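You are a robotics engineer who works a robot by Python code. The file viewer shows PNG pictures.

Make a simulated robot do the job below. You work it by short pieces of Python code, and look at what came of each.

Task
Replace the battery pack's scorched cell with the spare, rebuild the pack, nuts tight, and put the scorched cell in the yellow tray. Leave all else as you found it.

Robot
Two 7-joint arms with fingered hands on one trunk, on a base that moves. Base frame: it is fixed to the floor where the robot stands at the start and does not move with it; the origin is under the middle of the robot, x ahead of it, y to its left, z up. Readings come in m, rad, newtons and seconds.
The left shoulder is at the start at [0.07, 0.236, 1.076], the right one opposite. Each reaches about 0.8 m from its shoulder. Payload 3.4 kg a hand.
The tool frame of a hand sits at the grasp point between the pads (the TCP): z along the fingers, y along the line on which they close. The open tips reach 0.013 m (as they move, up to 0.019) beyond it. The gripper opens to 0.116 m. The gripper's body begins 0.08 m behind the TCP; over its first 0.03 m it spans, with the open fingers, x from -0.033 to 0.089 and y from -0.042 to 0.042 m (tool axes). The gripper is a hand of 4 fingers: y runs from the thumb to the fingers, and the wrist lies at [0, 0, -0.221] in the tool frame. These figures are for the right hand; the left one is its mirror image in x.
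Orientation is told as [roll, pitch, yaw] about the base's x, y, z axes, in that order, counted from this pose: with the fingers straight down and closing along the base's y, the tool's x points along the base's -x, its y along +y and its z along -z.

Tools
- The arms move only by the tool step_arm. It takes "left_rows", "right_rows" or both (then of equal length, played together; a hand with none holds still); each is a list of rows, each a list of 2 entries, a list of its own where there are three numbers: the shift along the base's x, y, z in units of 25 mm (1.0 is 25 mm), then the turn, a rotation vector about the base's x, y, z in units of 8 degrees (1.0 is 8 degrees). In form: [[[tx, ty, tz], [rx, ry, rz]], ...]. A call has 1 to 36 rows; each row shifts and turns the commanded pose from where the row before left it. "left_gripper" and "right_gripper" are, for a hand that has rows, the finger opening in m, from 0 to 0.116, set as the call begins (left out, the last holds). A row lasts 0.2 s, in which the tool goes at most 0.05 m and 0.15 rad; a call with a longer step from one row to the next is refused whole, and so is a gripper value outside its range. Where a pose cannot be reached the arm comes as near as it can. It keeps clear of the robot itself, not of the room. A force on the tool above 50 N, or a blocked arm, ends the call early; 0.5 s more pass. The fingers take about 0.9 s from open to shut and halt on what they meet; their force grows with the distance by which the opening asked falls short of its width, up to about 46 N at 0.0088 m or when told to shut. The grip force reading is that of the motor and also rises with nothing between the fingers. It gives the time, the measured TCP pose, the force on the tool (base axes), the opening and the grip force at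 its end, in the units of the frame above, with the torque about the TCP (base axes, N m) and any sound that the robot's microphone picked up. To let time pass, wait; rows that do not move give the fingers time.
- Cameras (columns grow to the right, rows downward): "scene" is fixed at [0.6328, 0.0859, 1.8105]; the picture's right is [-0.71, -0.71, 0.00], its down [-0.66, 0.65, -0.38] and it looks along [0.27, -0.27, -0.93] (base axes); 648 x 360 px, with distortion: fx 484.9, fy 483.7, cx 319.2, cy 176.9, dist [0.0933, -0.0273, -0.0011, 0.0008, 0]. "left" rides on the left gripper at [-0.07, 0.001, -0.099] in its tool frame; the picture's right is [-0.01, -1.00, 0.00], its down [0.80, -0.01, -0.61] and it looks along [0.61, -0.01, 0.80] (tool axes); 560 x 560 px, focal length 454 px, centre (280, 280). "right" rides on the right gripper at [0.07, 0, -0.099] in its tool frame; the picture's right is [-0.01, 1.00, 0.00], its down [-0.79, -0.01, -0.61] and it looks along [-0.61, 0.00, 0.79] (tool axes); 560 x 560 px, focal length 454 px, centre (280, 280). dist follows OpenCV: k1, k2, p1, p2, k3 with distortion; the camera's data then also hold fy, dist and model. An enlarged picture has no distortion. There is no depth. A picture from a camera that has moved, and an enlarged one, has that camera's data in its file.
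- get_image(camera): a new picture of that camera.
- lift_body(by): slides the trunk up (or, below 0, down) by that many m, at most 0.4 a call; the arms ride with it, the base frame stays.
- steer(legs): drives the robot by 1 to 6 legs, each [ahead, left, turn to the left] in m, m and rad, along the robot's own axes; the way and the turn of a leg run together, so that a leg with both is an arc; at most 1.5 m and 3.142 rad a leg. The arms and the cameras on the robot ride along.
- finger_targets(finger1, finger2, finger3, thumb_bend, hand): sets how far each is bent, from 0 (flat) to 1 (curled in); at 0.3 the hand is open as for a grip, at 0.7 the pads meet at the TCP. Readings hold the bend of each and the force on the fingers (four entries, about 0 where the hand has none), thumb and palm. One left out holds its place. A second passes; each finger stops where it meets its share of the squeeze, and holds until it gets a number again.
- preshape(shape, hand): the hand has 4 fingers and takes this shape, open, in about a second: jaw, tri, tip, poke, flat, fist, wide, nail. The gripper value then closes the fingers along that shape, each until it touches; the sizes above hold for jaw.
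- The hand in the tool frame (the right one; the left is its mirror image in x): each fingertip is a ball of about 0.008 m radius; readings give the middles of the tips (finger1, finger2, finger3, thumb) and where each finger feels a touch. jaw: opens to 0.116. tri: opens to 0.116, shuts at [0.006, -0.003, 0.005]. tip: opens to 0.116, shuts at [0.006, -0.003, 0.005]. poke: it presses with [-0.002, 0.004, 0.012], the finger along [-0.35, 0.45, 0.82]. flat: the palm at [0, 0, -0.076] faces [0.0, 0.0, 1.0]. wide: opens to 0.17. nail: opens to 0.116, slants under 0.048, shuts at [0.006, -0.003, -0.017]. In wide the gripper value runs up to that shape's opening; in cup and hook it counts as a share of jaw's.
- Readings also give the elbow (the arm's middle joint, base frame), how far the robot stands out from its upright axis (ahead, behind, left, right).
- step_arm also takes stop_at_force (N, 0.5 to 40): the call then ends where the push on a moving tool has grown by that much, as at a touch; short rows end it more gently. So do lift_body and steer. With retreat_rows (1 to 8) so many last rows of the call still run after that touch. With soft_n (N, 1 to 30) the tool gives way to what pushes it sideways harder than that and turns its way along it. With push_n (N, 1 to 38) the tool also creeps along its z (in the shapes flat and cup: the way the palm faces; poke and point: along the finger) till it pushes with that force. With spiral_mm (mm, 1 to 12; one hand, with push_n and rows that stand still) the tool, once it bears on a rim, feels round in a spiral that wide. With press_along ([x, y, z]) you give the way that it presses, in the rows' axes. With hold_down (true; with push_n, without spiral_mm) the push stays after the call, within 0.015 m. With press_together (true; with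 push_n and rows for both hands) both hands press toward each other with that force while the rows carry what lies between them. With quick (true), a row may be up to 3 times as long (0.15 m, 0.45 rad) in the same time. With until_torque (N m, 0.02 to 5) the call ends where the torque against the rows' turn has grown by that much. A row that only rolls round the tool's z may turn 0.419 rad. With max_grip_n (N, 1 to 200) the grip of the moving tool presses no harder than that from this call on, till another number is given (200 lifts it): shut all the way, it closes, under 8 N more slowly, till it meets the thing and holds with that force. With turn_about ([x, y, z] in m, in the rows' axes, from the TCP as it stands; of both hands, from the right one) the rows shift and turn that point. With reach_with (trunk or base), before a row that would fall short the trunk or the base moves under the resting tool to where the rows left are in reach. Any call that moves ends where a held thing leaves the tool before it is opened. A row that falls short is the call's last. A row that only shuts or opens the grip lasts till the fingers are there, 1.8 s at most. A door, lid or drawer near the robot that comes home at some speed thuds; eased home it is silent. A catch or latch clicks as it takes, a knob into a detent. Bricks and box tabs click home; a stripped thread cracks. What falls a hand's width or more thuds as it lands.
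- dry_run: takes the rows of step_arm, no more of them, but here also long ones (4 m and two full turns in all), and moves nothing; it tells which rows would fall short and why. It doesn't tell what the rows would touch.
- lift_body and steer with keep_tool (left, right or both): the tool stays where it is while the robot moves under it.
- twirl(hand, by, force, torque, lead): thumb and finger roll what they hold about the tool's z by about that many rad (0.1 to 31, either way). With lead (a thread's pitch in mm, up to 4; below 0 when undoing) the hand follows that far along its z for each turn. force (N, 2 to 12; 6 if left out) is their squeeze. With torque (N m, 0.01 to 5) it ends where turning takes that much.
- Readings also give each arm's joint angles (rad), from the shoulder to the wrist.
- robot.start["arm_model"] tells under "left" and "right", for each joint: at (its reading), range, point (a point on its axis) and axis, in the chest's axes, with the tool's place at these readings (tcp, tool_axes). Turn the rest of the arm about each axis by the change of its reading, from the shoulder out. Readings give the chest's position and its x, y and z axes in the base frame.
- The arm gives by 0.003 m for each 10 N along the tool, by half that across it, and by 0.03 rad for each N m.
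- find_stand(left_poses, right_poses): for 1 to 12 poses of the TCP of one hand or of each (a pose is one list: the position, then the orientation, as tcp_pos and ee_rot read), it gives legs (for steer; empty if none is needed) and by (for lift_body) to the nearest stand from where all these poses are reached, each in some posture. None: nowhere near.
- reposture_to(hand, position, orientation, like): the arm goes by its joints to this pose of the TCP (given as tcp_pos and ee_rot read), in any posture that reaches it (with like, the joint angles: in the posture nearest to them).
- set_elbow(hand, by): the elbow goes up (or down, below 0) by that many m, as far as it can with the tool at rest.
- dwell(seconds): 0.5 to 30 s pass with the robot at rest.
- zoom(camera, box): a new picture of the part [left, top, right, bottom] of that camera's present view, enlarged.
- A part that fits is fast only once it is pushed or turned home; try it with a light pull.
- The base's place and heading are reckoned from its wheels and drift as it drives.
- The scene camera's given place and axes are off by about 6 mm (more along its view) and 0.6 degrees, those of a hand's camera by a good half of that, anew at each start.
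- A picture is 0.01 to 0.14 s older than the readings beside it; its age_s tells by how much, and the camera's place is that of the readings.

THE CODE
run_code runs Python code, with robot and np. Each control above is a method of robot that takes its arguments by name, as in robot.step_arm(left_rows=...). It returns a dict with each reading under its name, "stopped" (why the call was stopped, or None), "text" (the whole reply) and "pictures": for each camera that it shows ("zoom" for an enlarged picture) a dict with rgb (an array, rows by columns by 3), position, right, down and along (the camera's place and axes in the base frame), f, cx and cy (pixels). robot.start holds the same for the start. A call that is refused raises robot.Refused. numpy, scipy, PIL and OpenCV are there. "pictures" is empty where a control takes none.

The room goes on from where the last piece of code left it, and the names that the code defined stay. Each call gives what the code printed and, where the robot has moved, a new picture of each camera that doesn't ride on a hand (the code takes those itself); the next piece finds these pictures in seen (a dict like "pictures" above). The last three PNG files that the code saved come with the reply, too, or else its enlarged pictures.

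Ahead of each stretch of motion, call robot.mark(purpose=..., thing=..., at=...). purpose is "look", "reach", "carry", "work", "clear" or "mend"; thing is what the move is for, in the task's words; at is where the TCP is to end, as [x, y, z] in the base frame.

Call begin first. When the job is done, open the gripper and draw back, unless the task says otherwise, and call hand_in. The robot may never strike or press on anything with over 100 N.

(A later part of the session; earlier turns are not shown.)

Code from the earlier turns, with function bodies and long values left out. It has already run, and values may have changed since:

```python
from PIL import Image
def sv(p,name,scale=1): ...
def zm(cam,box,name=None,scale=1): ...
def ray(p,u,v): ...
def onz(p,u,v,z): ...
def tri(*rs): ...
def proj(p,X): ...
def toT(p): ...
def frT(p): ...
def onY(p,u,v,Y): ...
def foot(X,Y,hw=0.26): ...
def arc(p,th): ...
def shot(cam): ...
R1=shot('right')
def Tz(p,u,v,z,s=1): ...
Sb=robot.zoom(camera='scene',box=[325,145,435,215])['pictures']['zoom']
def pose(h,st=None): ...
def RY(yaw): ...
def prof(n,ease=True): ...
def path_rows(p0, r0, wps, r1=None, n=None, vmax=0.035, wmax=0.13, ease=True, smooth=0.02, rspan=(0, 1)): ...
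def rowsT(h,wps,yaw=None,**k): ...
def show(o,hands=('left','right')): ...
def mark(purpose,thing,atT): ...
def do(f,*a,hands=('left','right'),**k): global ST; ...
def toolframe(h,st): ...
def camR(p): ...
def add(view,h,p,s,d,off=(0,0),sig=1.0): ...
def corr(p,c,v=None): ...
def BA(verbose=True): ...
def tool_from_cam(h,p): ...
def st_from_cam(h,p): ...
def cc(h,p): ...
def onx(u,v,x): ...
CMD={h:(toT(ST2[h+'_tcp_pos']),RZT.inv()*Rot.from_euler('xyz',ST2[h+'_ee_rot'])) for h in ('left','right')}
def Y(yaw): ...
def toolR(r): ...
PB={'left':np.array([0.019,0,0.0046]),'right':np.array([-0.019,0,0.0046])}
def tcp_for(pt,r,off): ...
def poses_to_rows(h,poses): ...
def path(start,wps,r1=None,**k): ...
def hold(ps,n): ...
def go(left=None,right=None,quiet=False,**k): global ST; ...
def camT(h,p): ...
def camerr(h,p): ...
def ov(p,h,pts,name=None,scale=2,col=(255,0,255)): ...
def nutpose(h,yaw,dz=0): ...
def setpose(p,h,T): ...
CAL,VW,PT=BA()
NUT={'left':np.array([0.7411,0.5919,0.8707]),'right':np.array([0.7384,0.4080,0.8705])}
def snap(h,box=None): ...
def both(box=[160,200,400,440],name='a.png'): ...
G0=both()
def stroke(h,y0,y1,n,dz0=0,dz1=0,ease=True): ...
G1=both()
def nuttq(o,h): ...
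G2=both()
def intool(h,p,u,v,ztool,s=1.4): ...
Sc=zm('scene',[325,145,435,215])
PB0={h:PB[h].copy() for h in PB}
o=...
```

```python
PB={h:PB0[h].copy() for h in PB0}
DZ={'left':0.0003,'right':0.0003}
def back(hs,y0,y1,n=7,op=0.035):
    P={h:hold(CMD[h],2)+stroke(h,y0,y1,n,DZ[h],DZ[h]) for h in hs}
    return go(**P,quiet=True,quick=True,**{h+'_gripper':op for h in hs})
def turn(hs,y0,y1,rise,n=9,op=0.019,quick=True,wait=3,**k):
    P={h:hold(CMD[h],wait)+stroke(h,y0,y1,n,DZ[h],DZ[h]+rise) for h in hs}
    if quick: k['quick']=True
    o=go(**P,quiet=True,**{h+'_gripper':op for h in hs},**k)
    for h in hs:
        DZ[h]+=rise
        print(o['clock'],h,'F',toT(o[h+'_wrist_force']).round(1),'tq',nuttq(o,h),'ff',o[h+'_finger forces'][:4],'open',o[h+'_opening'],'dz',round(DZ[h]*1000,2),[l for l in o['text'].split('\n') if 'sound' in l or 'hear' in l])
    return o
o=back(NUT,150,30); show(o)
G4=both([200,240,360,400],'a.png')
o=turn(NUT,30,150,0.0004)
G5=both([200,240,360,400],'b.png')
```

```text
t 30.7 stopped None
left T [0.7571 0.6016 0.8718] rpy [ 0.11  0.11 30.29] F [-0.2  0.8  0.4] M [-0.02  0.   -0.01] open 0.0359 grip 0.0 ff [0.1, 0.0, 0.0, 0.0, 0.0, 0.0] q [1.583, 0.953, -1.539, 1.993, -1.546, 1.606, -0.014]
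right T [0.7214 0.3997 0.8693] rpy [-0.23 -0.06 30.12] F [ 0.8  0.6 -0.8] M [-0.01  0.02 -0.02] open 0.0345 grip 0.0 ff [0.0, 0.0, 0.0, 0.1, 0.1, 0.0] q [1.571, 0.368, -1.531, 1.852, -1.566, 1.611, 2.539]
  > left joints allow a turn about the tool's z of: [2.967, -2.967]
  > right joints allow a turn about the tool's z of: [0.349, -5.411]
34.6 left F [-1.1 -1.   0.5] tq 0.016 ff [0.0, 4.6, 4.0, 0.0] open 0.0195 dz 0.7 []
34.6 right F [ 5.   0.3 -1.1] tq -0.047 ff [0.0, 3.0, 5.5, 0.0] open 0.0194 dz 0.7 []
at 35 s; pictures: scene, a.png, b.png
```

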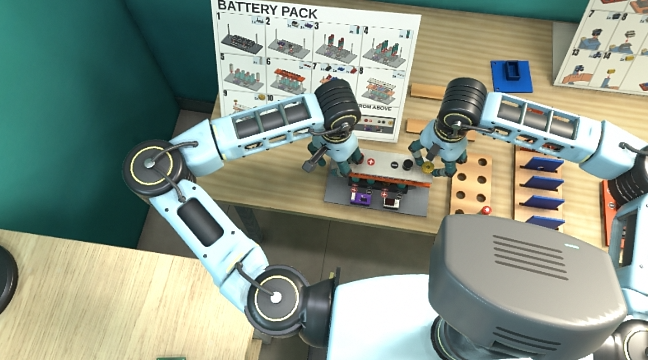

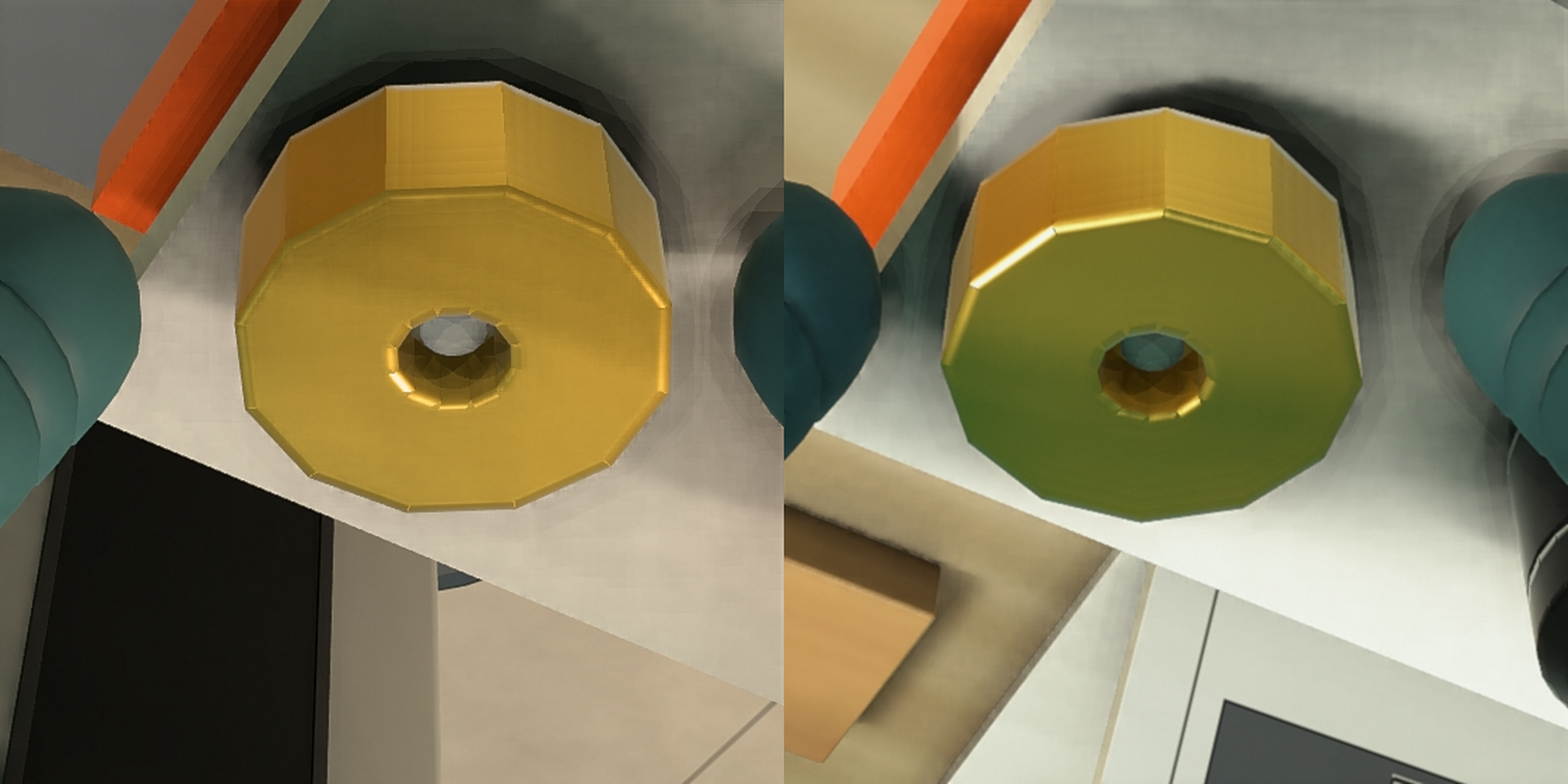

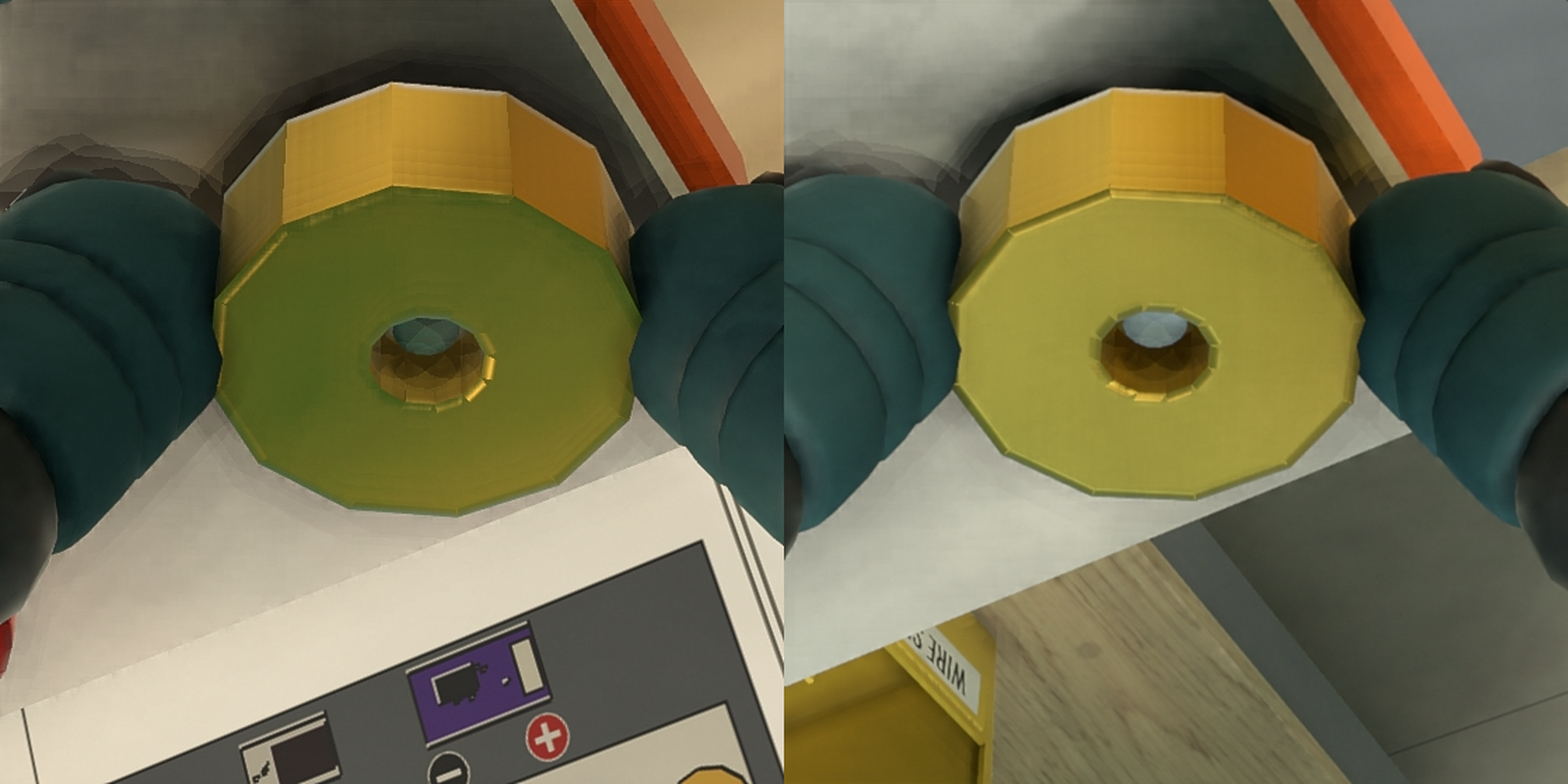

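```python
NUT['right'][:2]+=[0.0007,0.0004]
NS={'left':2,'right':2}
def unscrew(hs,pull=0.0015,op=0.0185):
    back(hs,150,30,n=6)
    P={}
    for h in hs:
        s=stroke(h,30,150,8,DZ[h],DZ[h]+0.00033)
        for i,k in ((-2,0.5),(-1,1.0)): s[i]=(s[i][0]+[0,0,pull*k],s[i][1])
        P[h]=hold(CMD[h],3)+s+hold(s[-1],2)
    o=go(**P,quiet=True,quick=True,**{h+'_gripper':op for h in hs}); Fz={}
    for h in hs:
        DZ[h]+=0.00033; NS[h]+=1; F=toT(o[h+'_wrist_force']); Fz[h]=F[2]
        print(o['clock'],h,NS[h],'F',F.round(1),'tq',nuttq(o,h),'ff',o[h+'_finger forces'][:4],'dz',round(DZ[h]*1000,2),[l for l in o['text'].split('\n') if 'sound' in l or 'hear' in l])
    return o,Fz
for i in range(3):
    o,Fz=unscrew(['left','right'])
    if o['stopped'] or max(Fz.values())>-1.0: break
G6=both([200,240,360,400],'a.png'); print(o['text'])
```

```text
Traceback (most recent call last):
  File "code25", line 17, in <module>
    o,Fz=unscrew(['left','right'])
         ~~~~~~~^^^^^^^^^^^^^^^^^^
  File "code25", line 5, in unscrew
    back(hs,150,30,n=6)
    ~~~~^^^^^^^^^^^^^^^
  File "code24", line 6, in back
    return go(**P,quiet=True,quick=True,**{h+'_gripper':op for h in hs})
  File "code17", line 26, in go
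    o=robot.step_arm(**k); ST=o; LOG.append(o)
Refused: row 5 steps farther than a row can; nothing moved
at 35 s; pictures: scene
```

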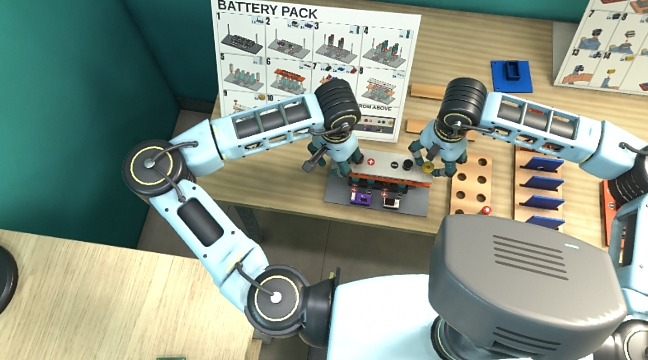

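```python
def unscrew(hs,pull=0.0015,op=0.0185):
    back(hs,150,30,n=7)
    P={}
    for h in hs:
        s=stroke(h,30,150,8,DZ[h],DZ[h]+0.00033)
        for i,k in ((-2,0.5),(-1,1.0)): s[i]=(s[i][0]+[0,0,pull*k],s[i][1])
        P[h]=hold(CMD[h],3)+s+hold(s[-1],2)
    o=go(**P,quiet=True,quick=True,**{h+'_gripper':op for h in hs}); Fz={}
    for h in hs:
        DZ[h]+=0.00033; NS[h]+=1; F=toT(o[h+'_wrist_force']); Fz[h]=F[2]
        print(o['clock'],h,NS[h],'F',F.round(1),'tq',nuttq(o,h),'ff',o[h+'_finger forces'][:4],'dz',round(DZ[h]*1000,2),[l for l in o['text'].split('\n') if 'sound' in l or 'hear' in l])
    return o,Fz
for i in range(3):
    o,Fz=unscrew(['left','right'])
    if o['stopped'] or max(Fz.values())>-1.0: break
G6=both([200,240,360,400],'a.png'); print(o['text'])
```

```text
42.2 left 3 F [ 1.2  0.3 -2.9] tq -0.057 ff [0.0, 4.7, 5.0, 0.0] dz 1.03 []
42.2 right 3 F [ 0.9 -0.9 -3.6] tq -0.056 ff [0.0, 4.9, 4.6, 0.0] dz 1.03 []
48.8 left 4 F [ 0.5 -0.1 -3.1] tq -0.013 ff [0.0, 4.7, 5.3, 0.0] dz 1.36 []
48.8 right 4 F [ 0.7 -0.5 -4. ] tq -0.012 ff [0.0, 4.8, 4.8, 0.0] dz 1.36 []
55.4 left 5 F [ 1.3 -1.7 -1.9] tq -0.025 ff [0.1, 5.3, 5.3, 0.0] dz 1.69 []
55.4 right 5 F [-0.8 -0.1 -3.8] tq -0.06 ff [0.1, 5.4, 5.5, 0.0] dz 1.69 []
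clock: 55.4
left_tcp_pos: [0.9135, -0.2306, 0.8732]
left_ee_rot: [0.0, 0.002, 1.68]
left_wrist_force: [-0.6, -2.0, -1.9]
left_mean force: [0.45, -1.59, -1.82]
left_moment: [0.01, 0.02, -0.04]
left_opening: 0.0183
left_grasp_force: 0.1
left_shape: tip
left_bend: [0.64, 0.62, 0.63, 0.64]
left_finger forces: [0.1, 5.3, 5.3, 0.0, 0.0, 0.0]
left_fingertips: [[-0.0192, 0.0178, 0.0045], [0.0187, 0.0192, 0.0046], [0.0179, -0.018, 0.0051], [-0.0193, -0.0175, 0.0054]]
left_touch: [-, [0.0203, 0.0131, 0.0049], [0.0197, -0.0131, 0.0052], -]
left_joint angles: [1.609, 1.028, -1.555, 2.142, -1.532, 1.599, 2.152]
left_elbow: [1.0223, 0.0562, 1.0831]
right_tcp_pos: [0.7679, -0.3764, 0.8728]
right_ee_rot: [0.002, 0.0, 1.678]
right_wrist_force: [-0.6, 0.6, -3.8]
right_mean force: [-0.05, -0.53, -3.09]
right_moment: [-0.07, 0.02, -0.05]
right_opening: 0.0183
right_grasp_force: 0.1
right_shape: tip
right_bend: [0.64, 0.63, 0.63, 0.64]
right_finger forces: [0.1, 5.4, 5.5, 0.0, 0.0, 0.1]
right_fingertips: [[0.0193, 0.0168, 0.0057], [-0.0196, 0.0191, 0.0056], [-0.0195, -0.0191, 0.0047], [0.0187, -0.0169, 0.0047]]
right_touch: [-, [-0.0176, 0.0134, 0.0051], [-0.02, -0.0123, 0.0055], -]
right_joint angles: [1.562, 0.337, -1.511, 1.712, -1.574, 1.628, 0.339]
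right_elbow: [0.4823, -0.4789, 1.0803]
left joints allow a turn about the tool's z of: [5.061, -0.873]
right joints allow a turn about the tool's z of: [2.618, -3.316]
trunk travel left (down, up): [-0.586, 0.354]
robot x, y, heading: [0.5152, -0.0296, -0.927]
stands out: [0.516, 0.263, 0.518, 0.355]
chest position: [0.519, -0.0313, 1.0789]
chest axes: [[0.5992, -0.8006, -0.0037], [0.8006, 0.5992, -0.0006], [0.0027, -0.0026, 1.0]]
at 55 s; pictures: scene, a.png
```

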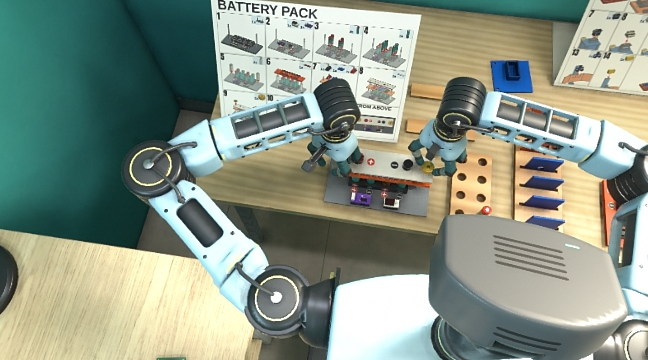

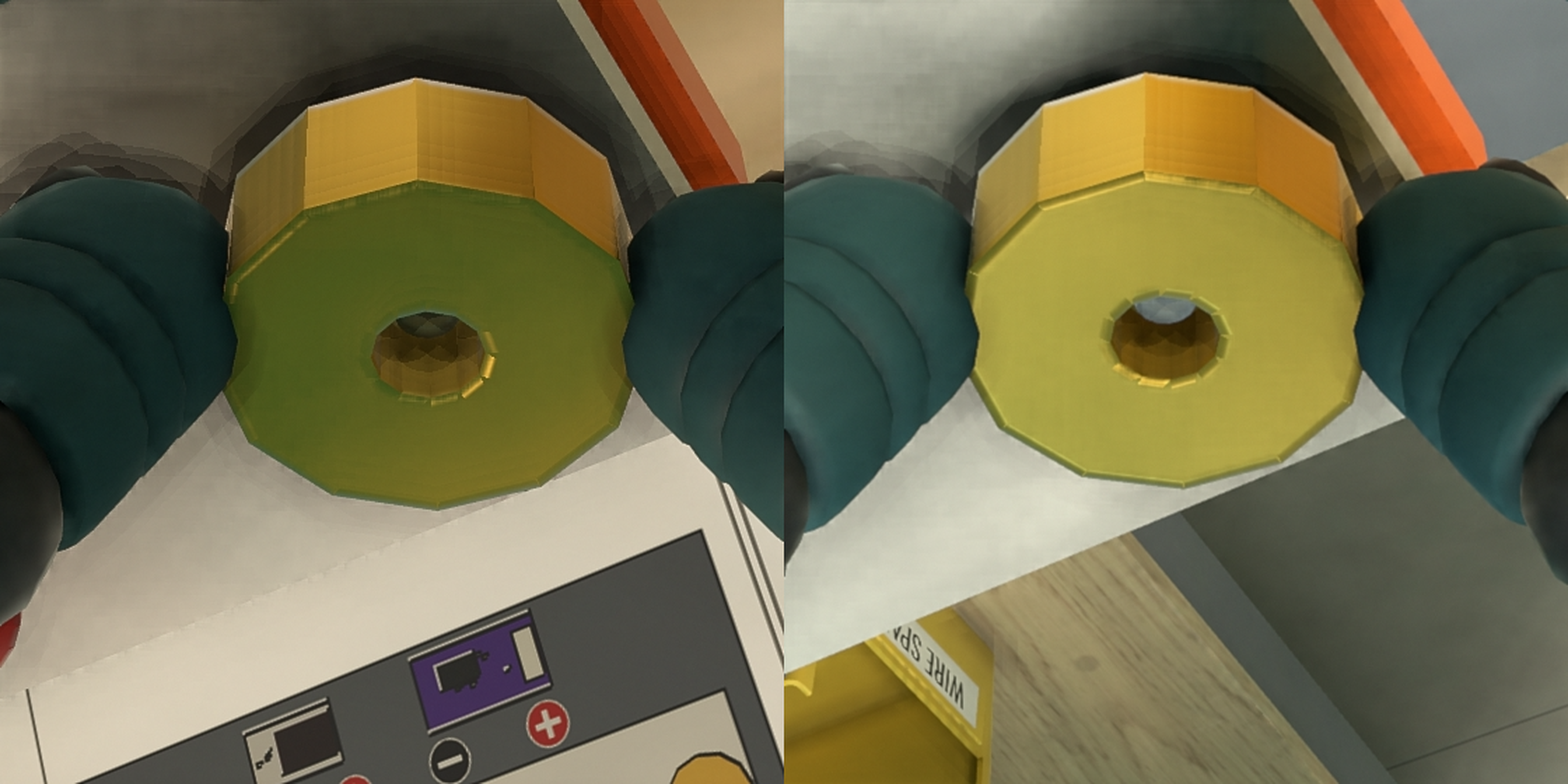

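```python
def MF(o,h): return toT(o.get(h+'_mean force',o[h+'_wrist_force']))
def unscrew(hs,pull=0.0013,op=0.0185,rise=0.00036):
    back(hs,150,30,n=7)
    P={}
    for h in hs:
        s=stroke(h,30,150,8,DZ[h],DZ[h]+rise)
        for i,k in ((-2,0.5),(-1,1.0)): s[i]=(s[i][0]+[0,0,pull*k],s[i][1])
        P[h]=hold(CMD[h],3)+s+hold(s[-1],2)
    o=go(**P,quiet=True,quick=True,**{h+'_gripper':op for h in hs}); Fz={}
    for h in hs:
        DZ[h]+=rise; NS[h]+=1; F=toT(o[h+'_wrist_force']); Fz[h]=(F[2]+2*MF(o,h)[2])/3
        print(o['clock'],h,NS[h],'F',F.round(1),'mean',MF(o,h).round(1),'tq',nuttq(o,h),'ff',o[h+'_finger forces'][:4],'dz',round(DZ[h]*1000,2),[l for l in o['text'].split('\n') if 'sound' in l or 'hear' in l])
    return o,Fz
for i in range(5):
    o,Fz=unscrew(['left','right'])
    if o['stopped'] or max(Fz.values())>-0.9: break
G7=both([200,240,360,400],'a.png')
```

```text
62.0 left 6 F [ 0.9 -0.3 -2.1] mean [ 1.  -0.3 -2.9] tq 0.006 ff [0.0, 4.7, 4.9, 0.1] dz 2.05 []
62.0 right 6 F [-0.8  0.8 -3.6] mean [-0.8  0.8 -3.2] tq -0.004 ff [0.1, 4.4, 4.6, 0.0] dz 2.05 []
68.6 left 7 F [ 1.8  0.6 -2.6] mean [ 1.4 -0.5 -2.6] tq -0.046 ff [0.0, 4.2, 5.0, 0.0] dz 2.41 []
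68.6 right 7 F [ 1.9 -1.3 -3.9] mean [ 1.9 -0.3 -2.9] tq -0.073 ff [0.0, 4.2, 5.2, 0.0] dz 2.41 []
75.6 left 8 F [ 2.6 -1.4 -3.3] mean [ 2.1 -1.3 -2.9] tq -0.032 ff [0.0, 4.4, 5.7, 0.0] dz 2.77 []
75.6 right 8 F [ 0.1 -0.9 -0.2] mean [ 0.5 -0.3 -0.5] tq -0.054 ff [0.0, 5.5, 5.0, 0.1] dz 2.77 []
at 76 s; pictures: scene, a.png
```

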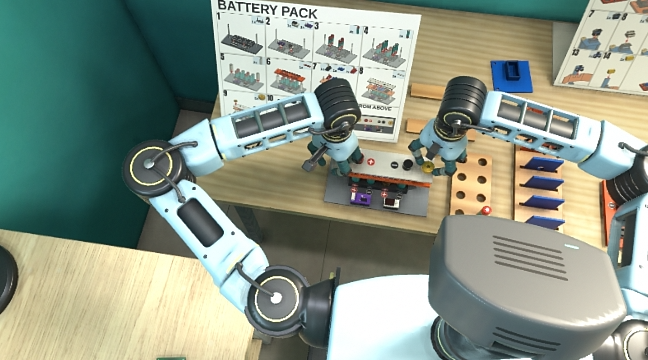

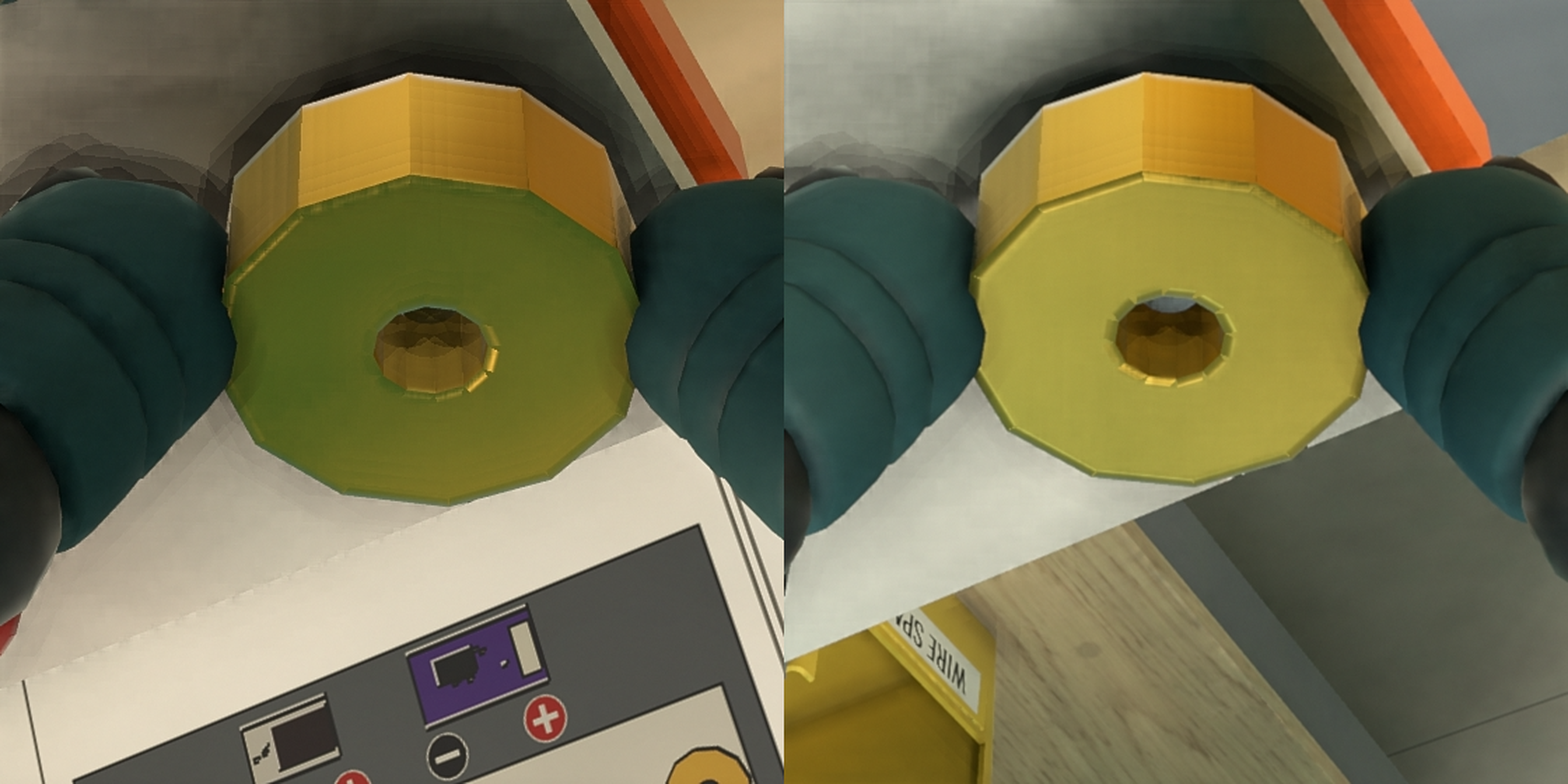

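```python
def up(h,dz,n=2,still=0): 
    P=path(CMD[h],[CMD[h][0]+[0,0,dz]],None,n=n); return P+hold(P[-1],still)
RN_OFF=CMD['right']
o=go(right=up('right',0.003,2,2)); print(MF(o,'right'))
G8=both([200,240,360,400],'a.png')
```

```text
t 77.1 stopped None
right T [0.7557 0.3987 0.8757] rpy [ -0.06  -0.11 150.16] F [ 0.5  0.9 -6.2] M [-0.04 -0.08 -0.02] open 0.0176 grip 0.0 ff [0.0, 6.3, 6.6, 0.0, 0.0, 0.1] q [1.56, 0.342, -1.497, 1.717, -1.573, 1.639, 0.339]
  > left_touch: [-, [0.019, 0.0135, 0.0047], [0.0185, -0.0125, 0.0049], -]
  > right_touch: [-, [-0.0178, 0.013, 0.005], [-0.0195, -0.0128, 0.0045], -]
  > right joints allow a turn about the tool's z of: [2.618, -3.316]
   err right [ 0.2 -0.2 -1.7]
[ 0.1965  0.1167 -5.36  ]
at 77 s; pictures: scene, a.png
```

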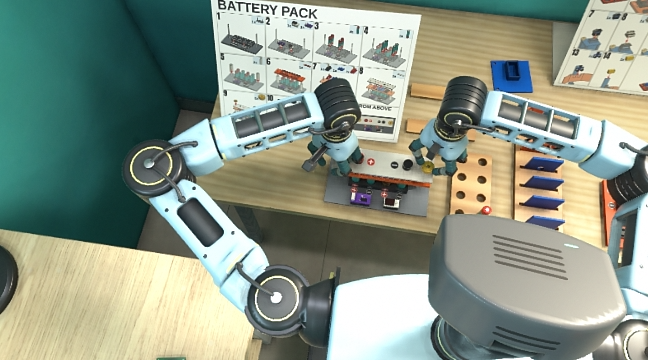

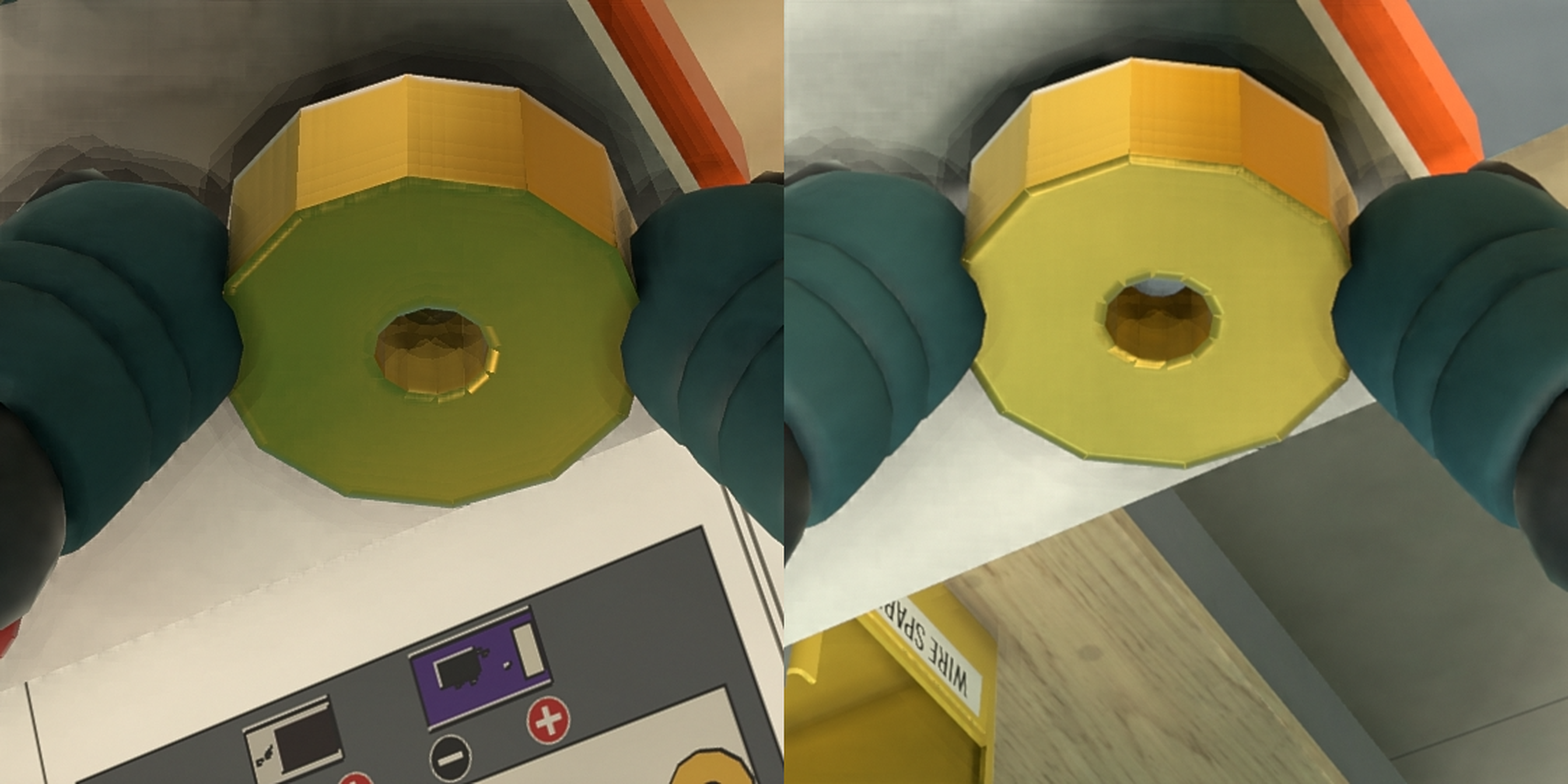

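```python
for i in range(6):
    o,Fz=unscrew(['left','right'],pull=0.0016)
    if o['stopped'] or max(Fz.values())>-0.9: break
G9=both([200,240,360,400],'a.png')
```

```text
84.3 left 9 F [-1.2 -1.3 -2. ] mean [ 0.1 -0.9 -1.9] tq -0.008 ff [0.1, 5.7, 4.9, 0.1] dz 3.13 []
84.3 right 9 F [ 2.5  0.2 -1.6] mean [ 2.3 -0.5 -1.1] tq -0.034 ff [0.0, 5.5, 6.4, 0.0] dz 3.13 []
91.3 left 10 F [ 1.4  0.7 -2.5] mean [-0.1  0.4 -2.7] tq -0.015 ff [0.0, 4.9, 5.5, 0.0] dz 3.49 []
91.3 right 10 F [ 0.6 -0.3 -3.2] mean [ 0.8  0.1 -3.1] tq -0.01 ff [0.1, 4.5, 4.6, 0.0] dz 3.49 []
97.9 left 11 F [ 0.4  1.6 -2.1] mean [ 0.3  0.2 -2.7] tq 0.0 ff [0.1, 4.4, 5.0, 0.0] dz 3.85 []
97.9 right 11 F [ 2.6 -0.4 -3.9] mean [ 2.6 -0.6 -3.1] tq -0.022 ff [0.0, 4.5, 5.4, 0.0] dz 3.85 []
104.8 left 12 F [ 1.8 -0.9 -2.7] mean [ 2.  -0.9 -2.6] tq 0.028 ff [0.1, 4.6, 5.1, 0.0] dz 4.21 []
104.8 right 12 F [-0.5 -0.3 -3.3] mean [-0.2  0.1 -3. ] tq -0.019 ff [0.0, 4.6, 4.2, 0.0] dz 4.21 []
111.7 left 13 F [ 0.1 -0.5 -3. ] mean [ 0.4  0.3 -3.2] tq -0.014 ff [0.0, 4.6, 4.6, 0.1] dz 4.57 []
111.7 right 13 F [ 1.1 -0.8  0.1] mean [ 0.5 -0.7 -0.2] tq 0.017 ff [0.0, 5.1, 4.7, 0.1] dz 4.57 []
at 112 s; pictures: scene, a.png
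```

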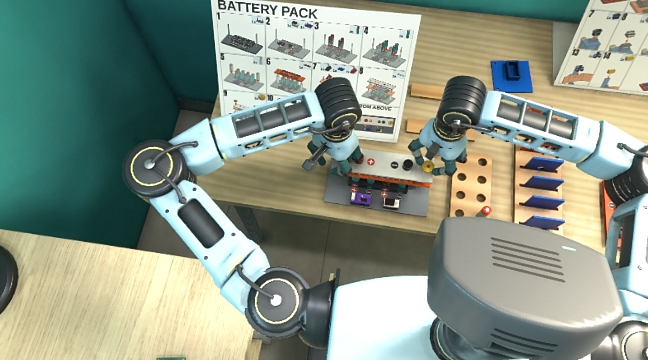

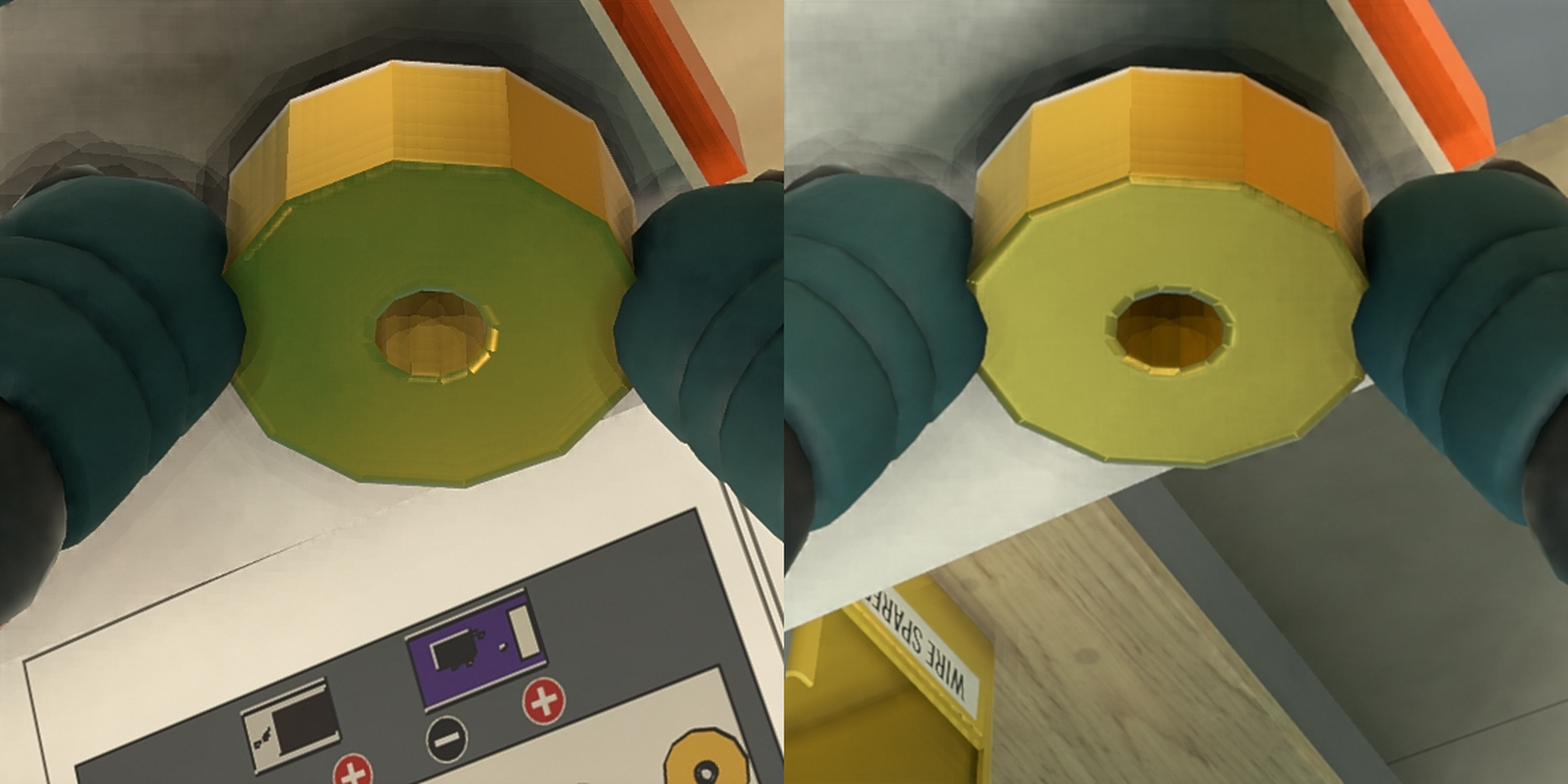

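```python
RN_OFF=CMD['right']; DZ['left']-=0.0005
o=go(left=hold(CMD['left'],2)+stroke('left',150,30,7,DZ['left'],DZ['left']),right=up('right',0.003,4),quick=True,left_gripper=0.035)
G10=both([200,240,360,400],'a.png')
```

```text
t 114.3 stopped None
left T [0.7569 0.6031 0.8762] rpy [-0.   -0.17 29.95] F [0.4 0.3 0.3] M [ 0.02  0.03 -0.01] open 0.036 grip 0.1 ff [0.1, 0.1, 0.1, 0.0, 0.1, 0.0] q [1.607, 0.953, -1.532, 1.995, -1.529, 1.623, -0.016]
right T [0.7562 0.3994 0.8786] rpy [  0.06   0.11 150.04] F [ 0.3  1.6 -0.1] M [ 0.   -0.01  0.02] open 0.0186 grip 0.1 ff [0.0, 8.0, 8.0, 0.1, 0.0, 0.1] q [1.569, 0.335, -1.482, 1.709, -1.564, 1.66, 0.337]
  > right_touch: [-, [-0.0179, 0.0123, 0.0036], [-0.0186, -0.0133, 0.0047], -]
  > left joints allow a turn about the tool's z of: [2.967, -2.967]
  > right joints allow a turn about the tool's z of: [2.618, -3.316]
   err left [-0.7  1.7  1.6]
   err right [ 0.7  0.5 -0.9]
at 114 s; pictures: scene, a.png
```

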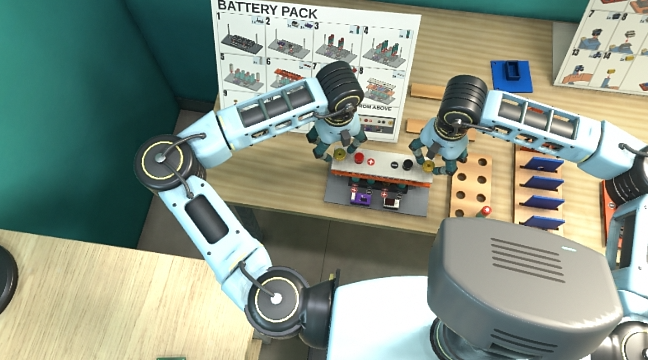

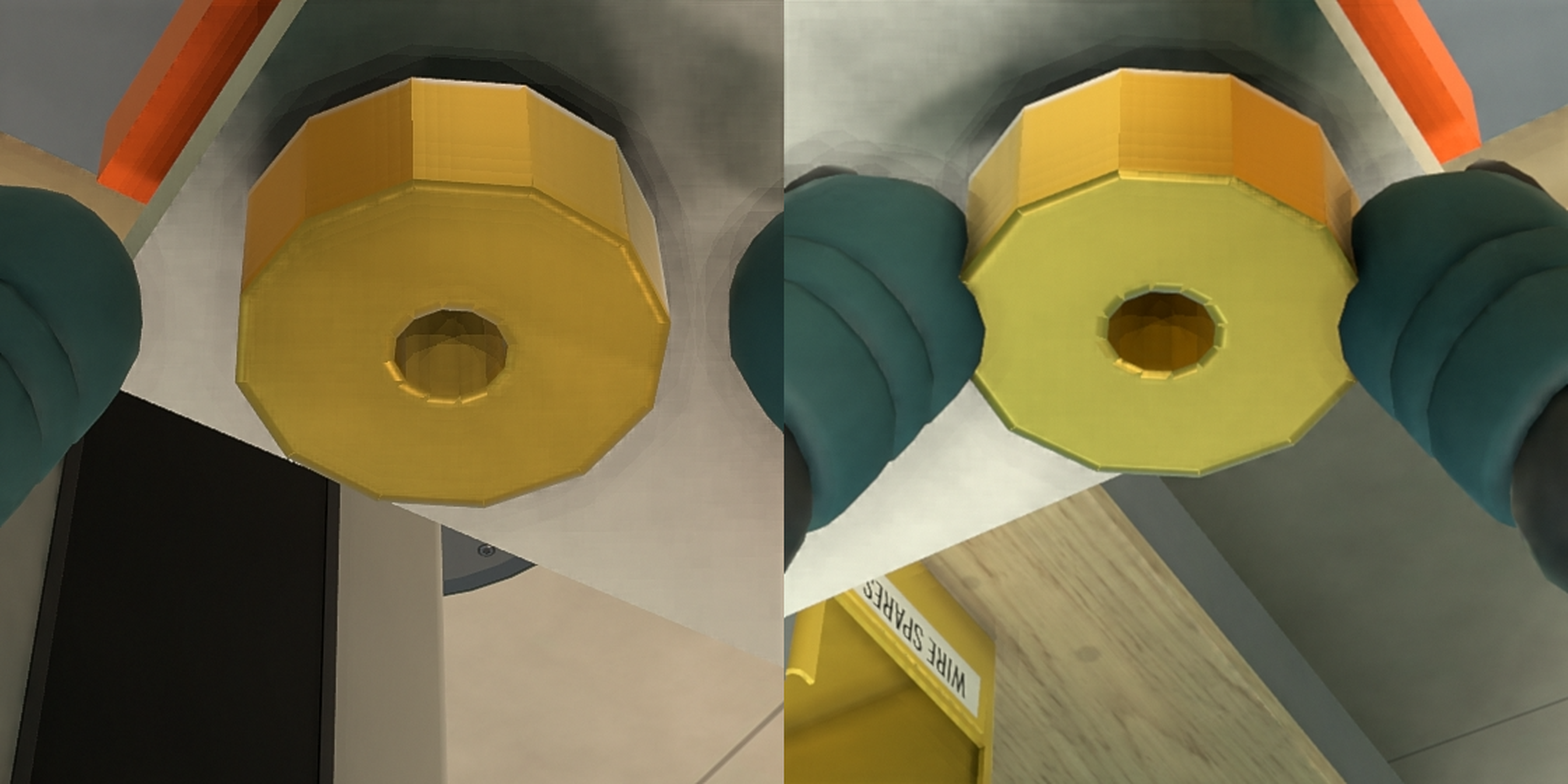

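```python
q=cc('right',R1)
print('plates',[toT(onz(q,u,v,z)) for u,v,z in ((467,49,0.775),(457,100,0.83),(412,283,0.83),(391,385,0.83))])
RPARK=np.array([0.7912,0.2945,0.776+0.015])
def parkpose(h,top,yaw,dz=0): return (tcp_for(top+[0,0,-0.0048+dz],Y(yaw),PB[h]),Y(yaw))
tgt=parkpose('right',RPARK,135,0.016)
mark('carry','right nut',parkpose('right',RPARK,135)[0])
p0=CMD['right'][0]
PR=path(CMD['right'],[p0+[0,0,0.008]],None,n=2,ease=False)
PR+=path(PR[-1],[p0+[0,0,0.025],[tgt[0][0],tgt[0][1],0.90],tgt[0]],tgt[1],n=11,smooth=0.03)
h='left'; s=stroke(h,30,150,8,DZ[h],DZ[h]+0.00033)
for i,k in ((-2,0.5),(-1,1.0)): s[i]=(s[i][0]+[0,0,0.0016*k],s[i][1])
PL=hold(CMD[h],3)+s+hold(s[-1],2); DZ[h]+=0.00033; NS[h]+=1
o=go(PL,PR,quick=True,left_gripper=0.0185)
G11=both([200,240,360,400],'a.png'); R4=snap('right'); ov(R4,'right',[PT['h_bl'],PT['h_fl'],PT['snut']],'b.png')
```

```text
plates [array([0.663 , 0.2002, 0.775 ]), array([0.6791, 0.1803, 0.83  ]), array([0.809 , 0.1784, 0.83  ]), array([0.923 , 0.1803, 0.83  ])]
t 117.6 stopped None
left T [0.7246 0.603  0.8784] rpy [ -0.34   0.06 150.04] F [-0.1  0.8  0.7] M [ 0.01 -0.01  0.  ] open 0.0184 grip 0.1 ff [0.1, 4.1, 3.8, 0.1, 0.0, 0.0] q [1.616, 1.023, -1.538, 2.136, -1.52, 1.62, 2.15]
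right T [0.804  0.2799 0.808 ] rpy [  0.06  -0.52 134.92] F [ 0.5 -1.2 -0.8] M [-0.01 -0.01 -0.02] open 0.0194 grip 0.0 ff [0.1, 10.6, 10.7, 0.0, 0.0, 0.1] q [1.428, 0.654, -1.531, 1.721, -1.684, 1.539, 0.293]
  > left_touch: [-, [0.019, 0.0125, 0.0052], [0.017, -0.0127, 0.0044], -]
  > right_touch: [-, [-0.0182, 0.0131, 0.0052], [-0.0193, -0.0134, 0.0051], -]
  > left joints allow a turn about the tool's z of: [5.061, -0.873]
  > right joints allow a turn about the tool's z of: [2.618, -3.142]
   err left [-0.1  1.6  1.9]
   err right [-0.6 -1.1  1.2]
at 118 s; pictures: scene, a.png, b.png
```

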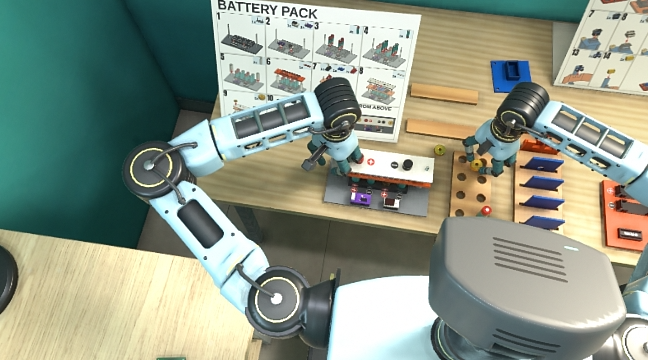

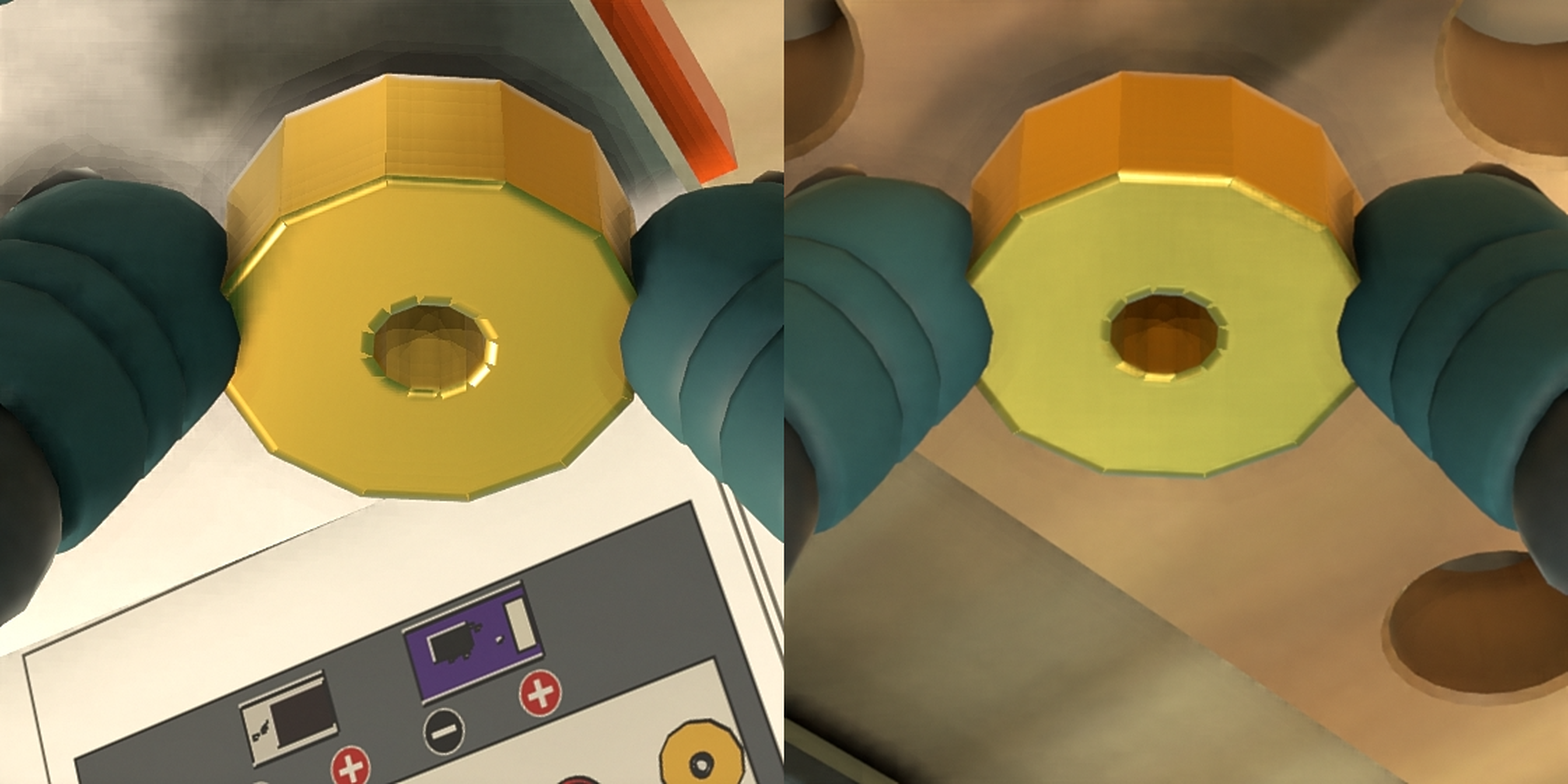

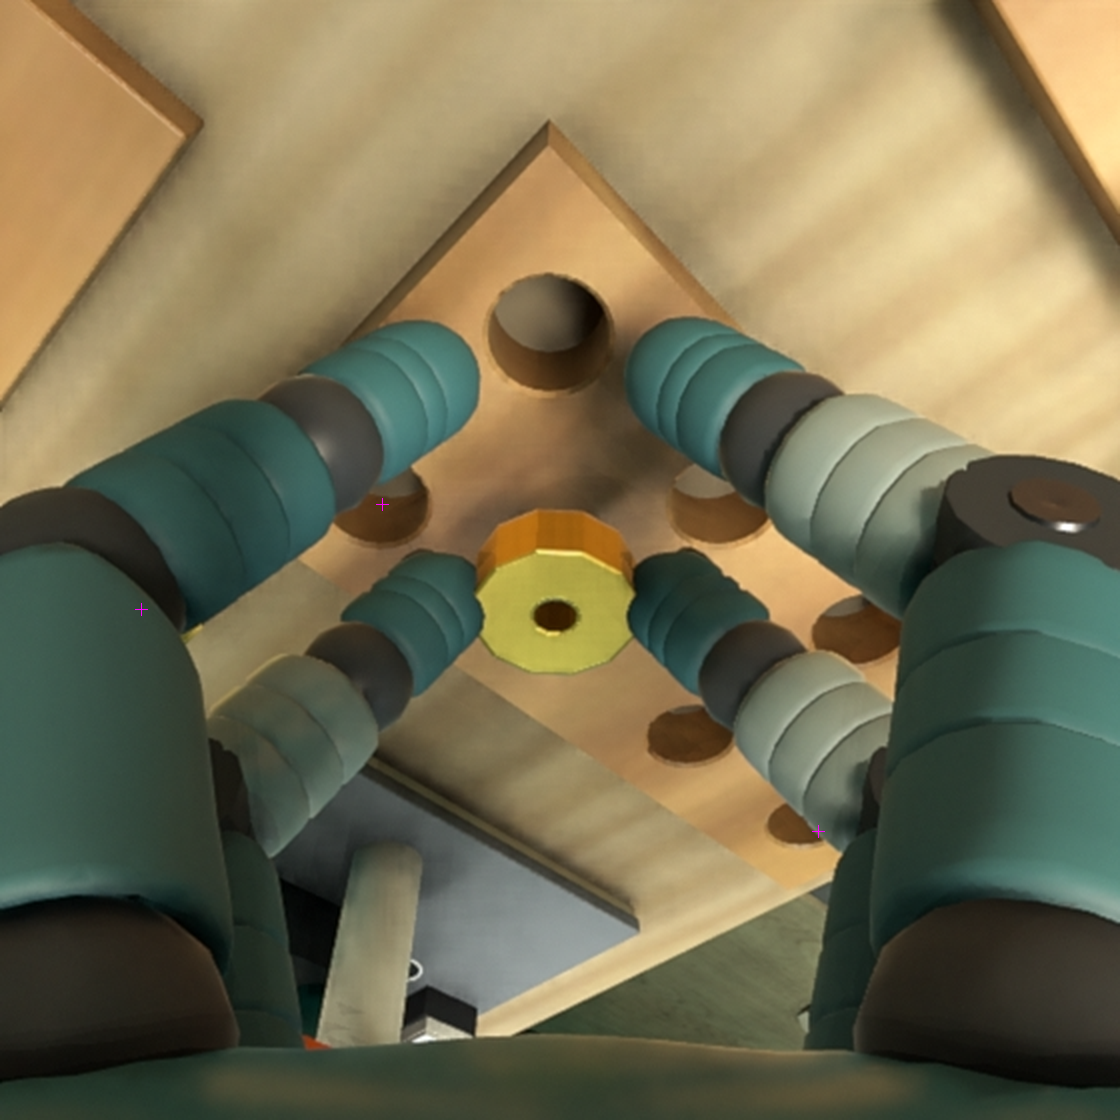

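```python
LN_OFF=CMD['left']
t1=parkpose('right',RPARK,135,0.004); t2=parkpose('right',RPARK,135,0.0005)
PR=path(CMD['right'],[t1[0]],None,n=3,ease=False); PR+=path(PR[-1],[t2[0]],None,n=3,ease=False); PR+=hold(PR[-1],2)
o=go(up('left',0.005,5),PR); print(MF(o,'left'),MF(o,'right'))
G12=both([200,240,360,400],'a.png')
```

```text
t 119.9 stopped None
left T [0.724  0.6018 0.8835] rpy [ -0.34   0.06 150.04] F [-1.  -0.3  0.2] M [ 0.01 -0.01  0.03] open 0.0182 grip 0.0 ff [0.1, 6.8, 6.8, 0.1, 0.0, 0.1] q [1.623, 1.021, -1.531, 2.136, -1.51, 1.628, 2.154]
right T [0.8042 0.28   0.7927] rpy [  0.06  -0.52 134.92] F [0.7 0.1 0.3] M [0.01 0.03 0.  ] open 0.0184 grip 0.1 ff [0.1, 12.2, 12.2, 0.1, 0.0, 0.0] q [1.403, 0.649, -1.546, 1.71, -1.709, 1.511, 0.29]
  > left_touch: [-, [0.0193, 0.0128, 0.005], [0.0177, -0.0135, 0.0041], -]
  > right_touch: [-, [-0.0177, 0.0132, 0.0051], [-0.0186, -0.0113, 0.0058], -]
  > left joints allow a turn about the tool's z of: [5.061, -0.873]
  > right joints allow a turn about the tool's z of: [2.967, -3.142]
   err left [-0.7  0.4  2. ]
   err right [-0.5 -1.1  1.4]
[ 0.0157  0.1742 -0.2   ] [ 0.2336 -0.1209 -0.2   ]
at 120 s; pictures: scene, a.png
```

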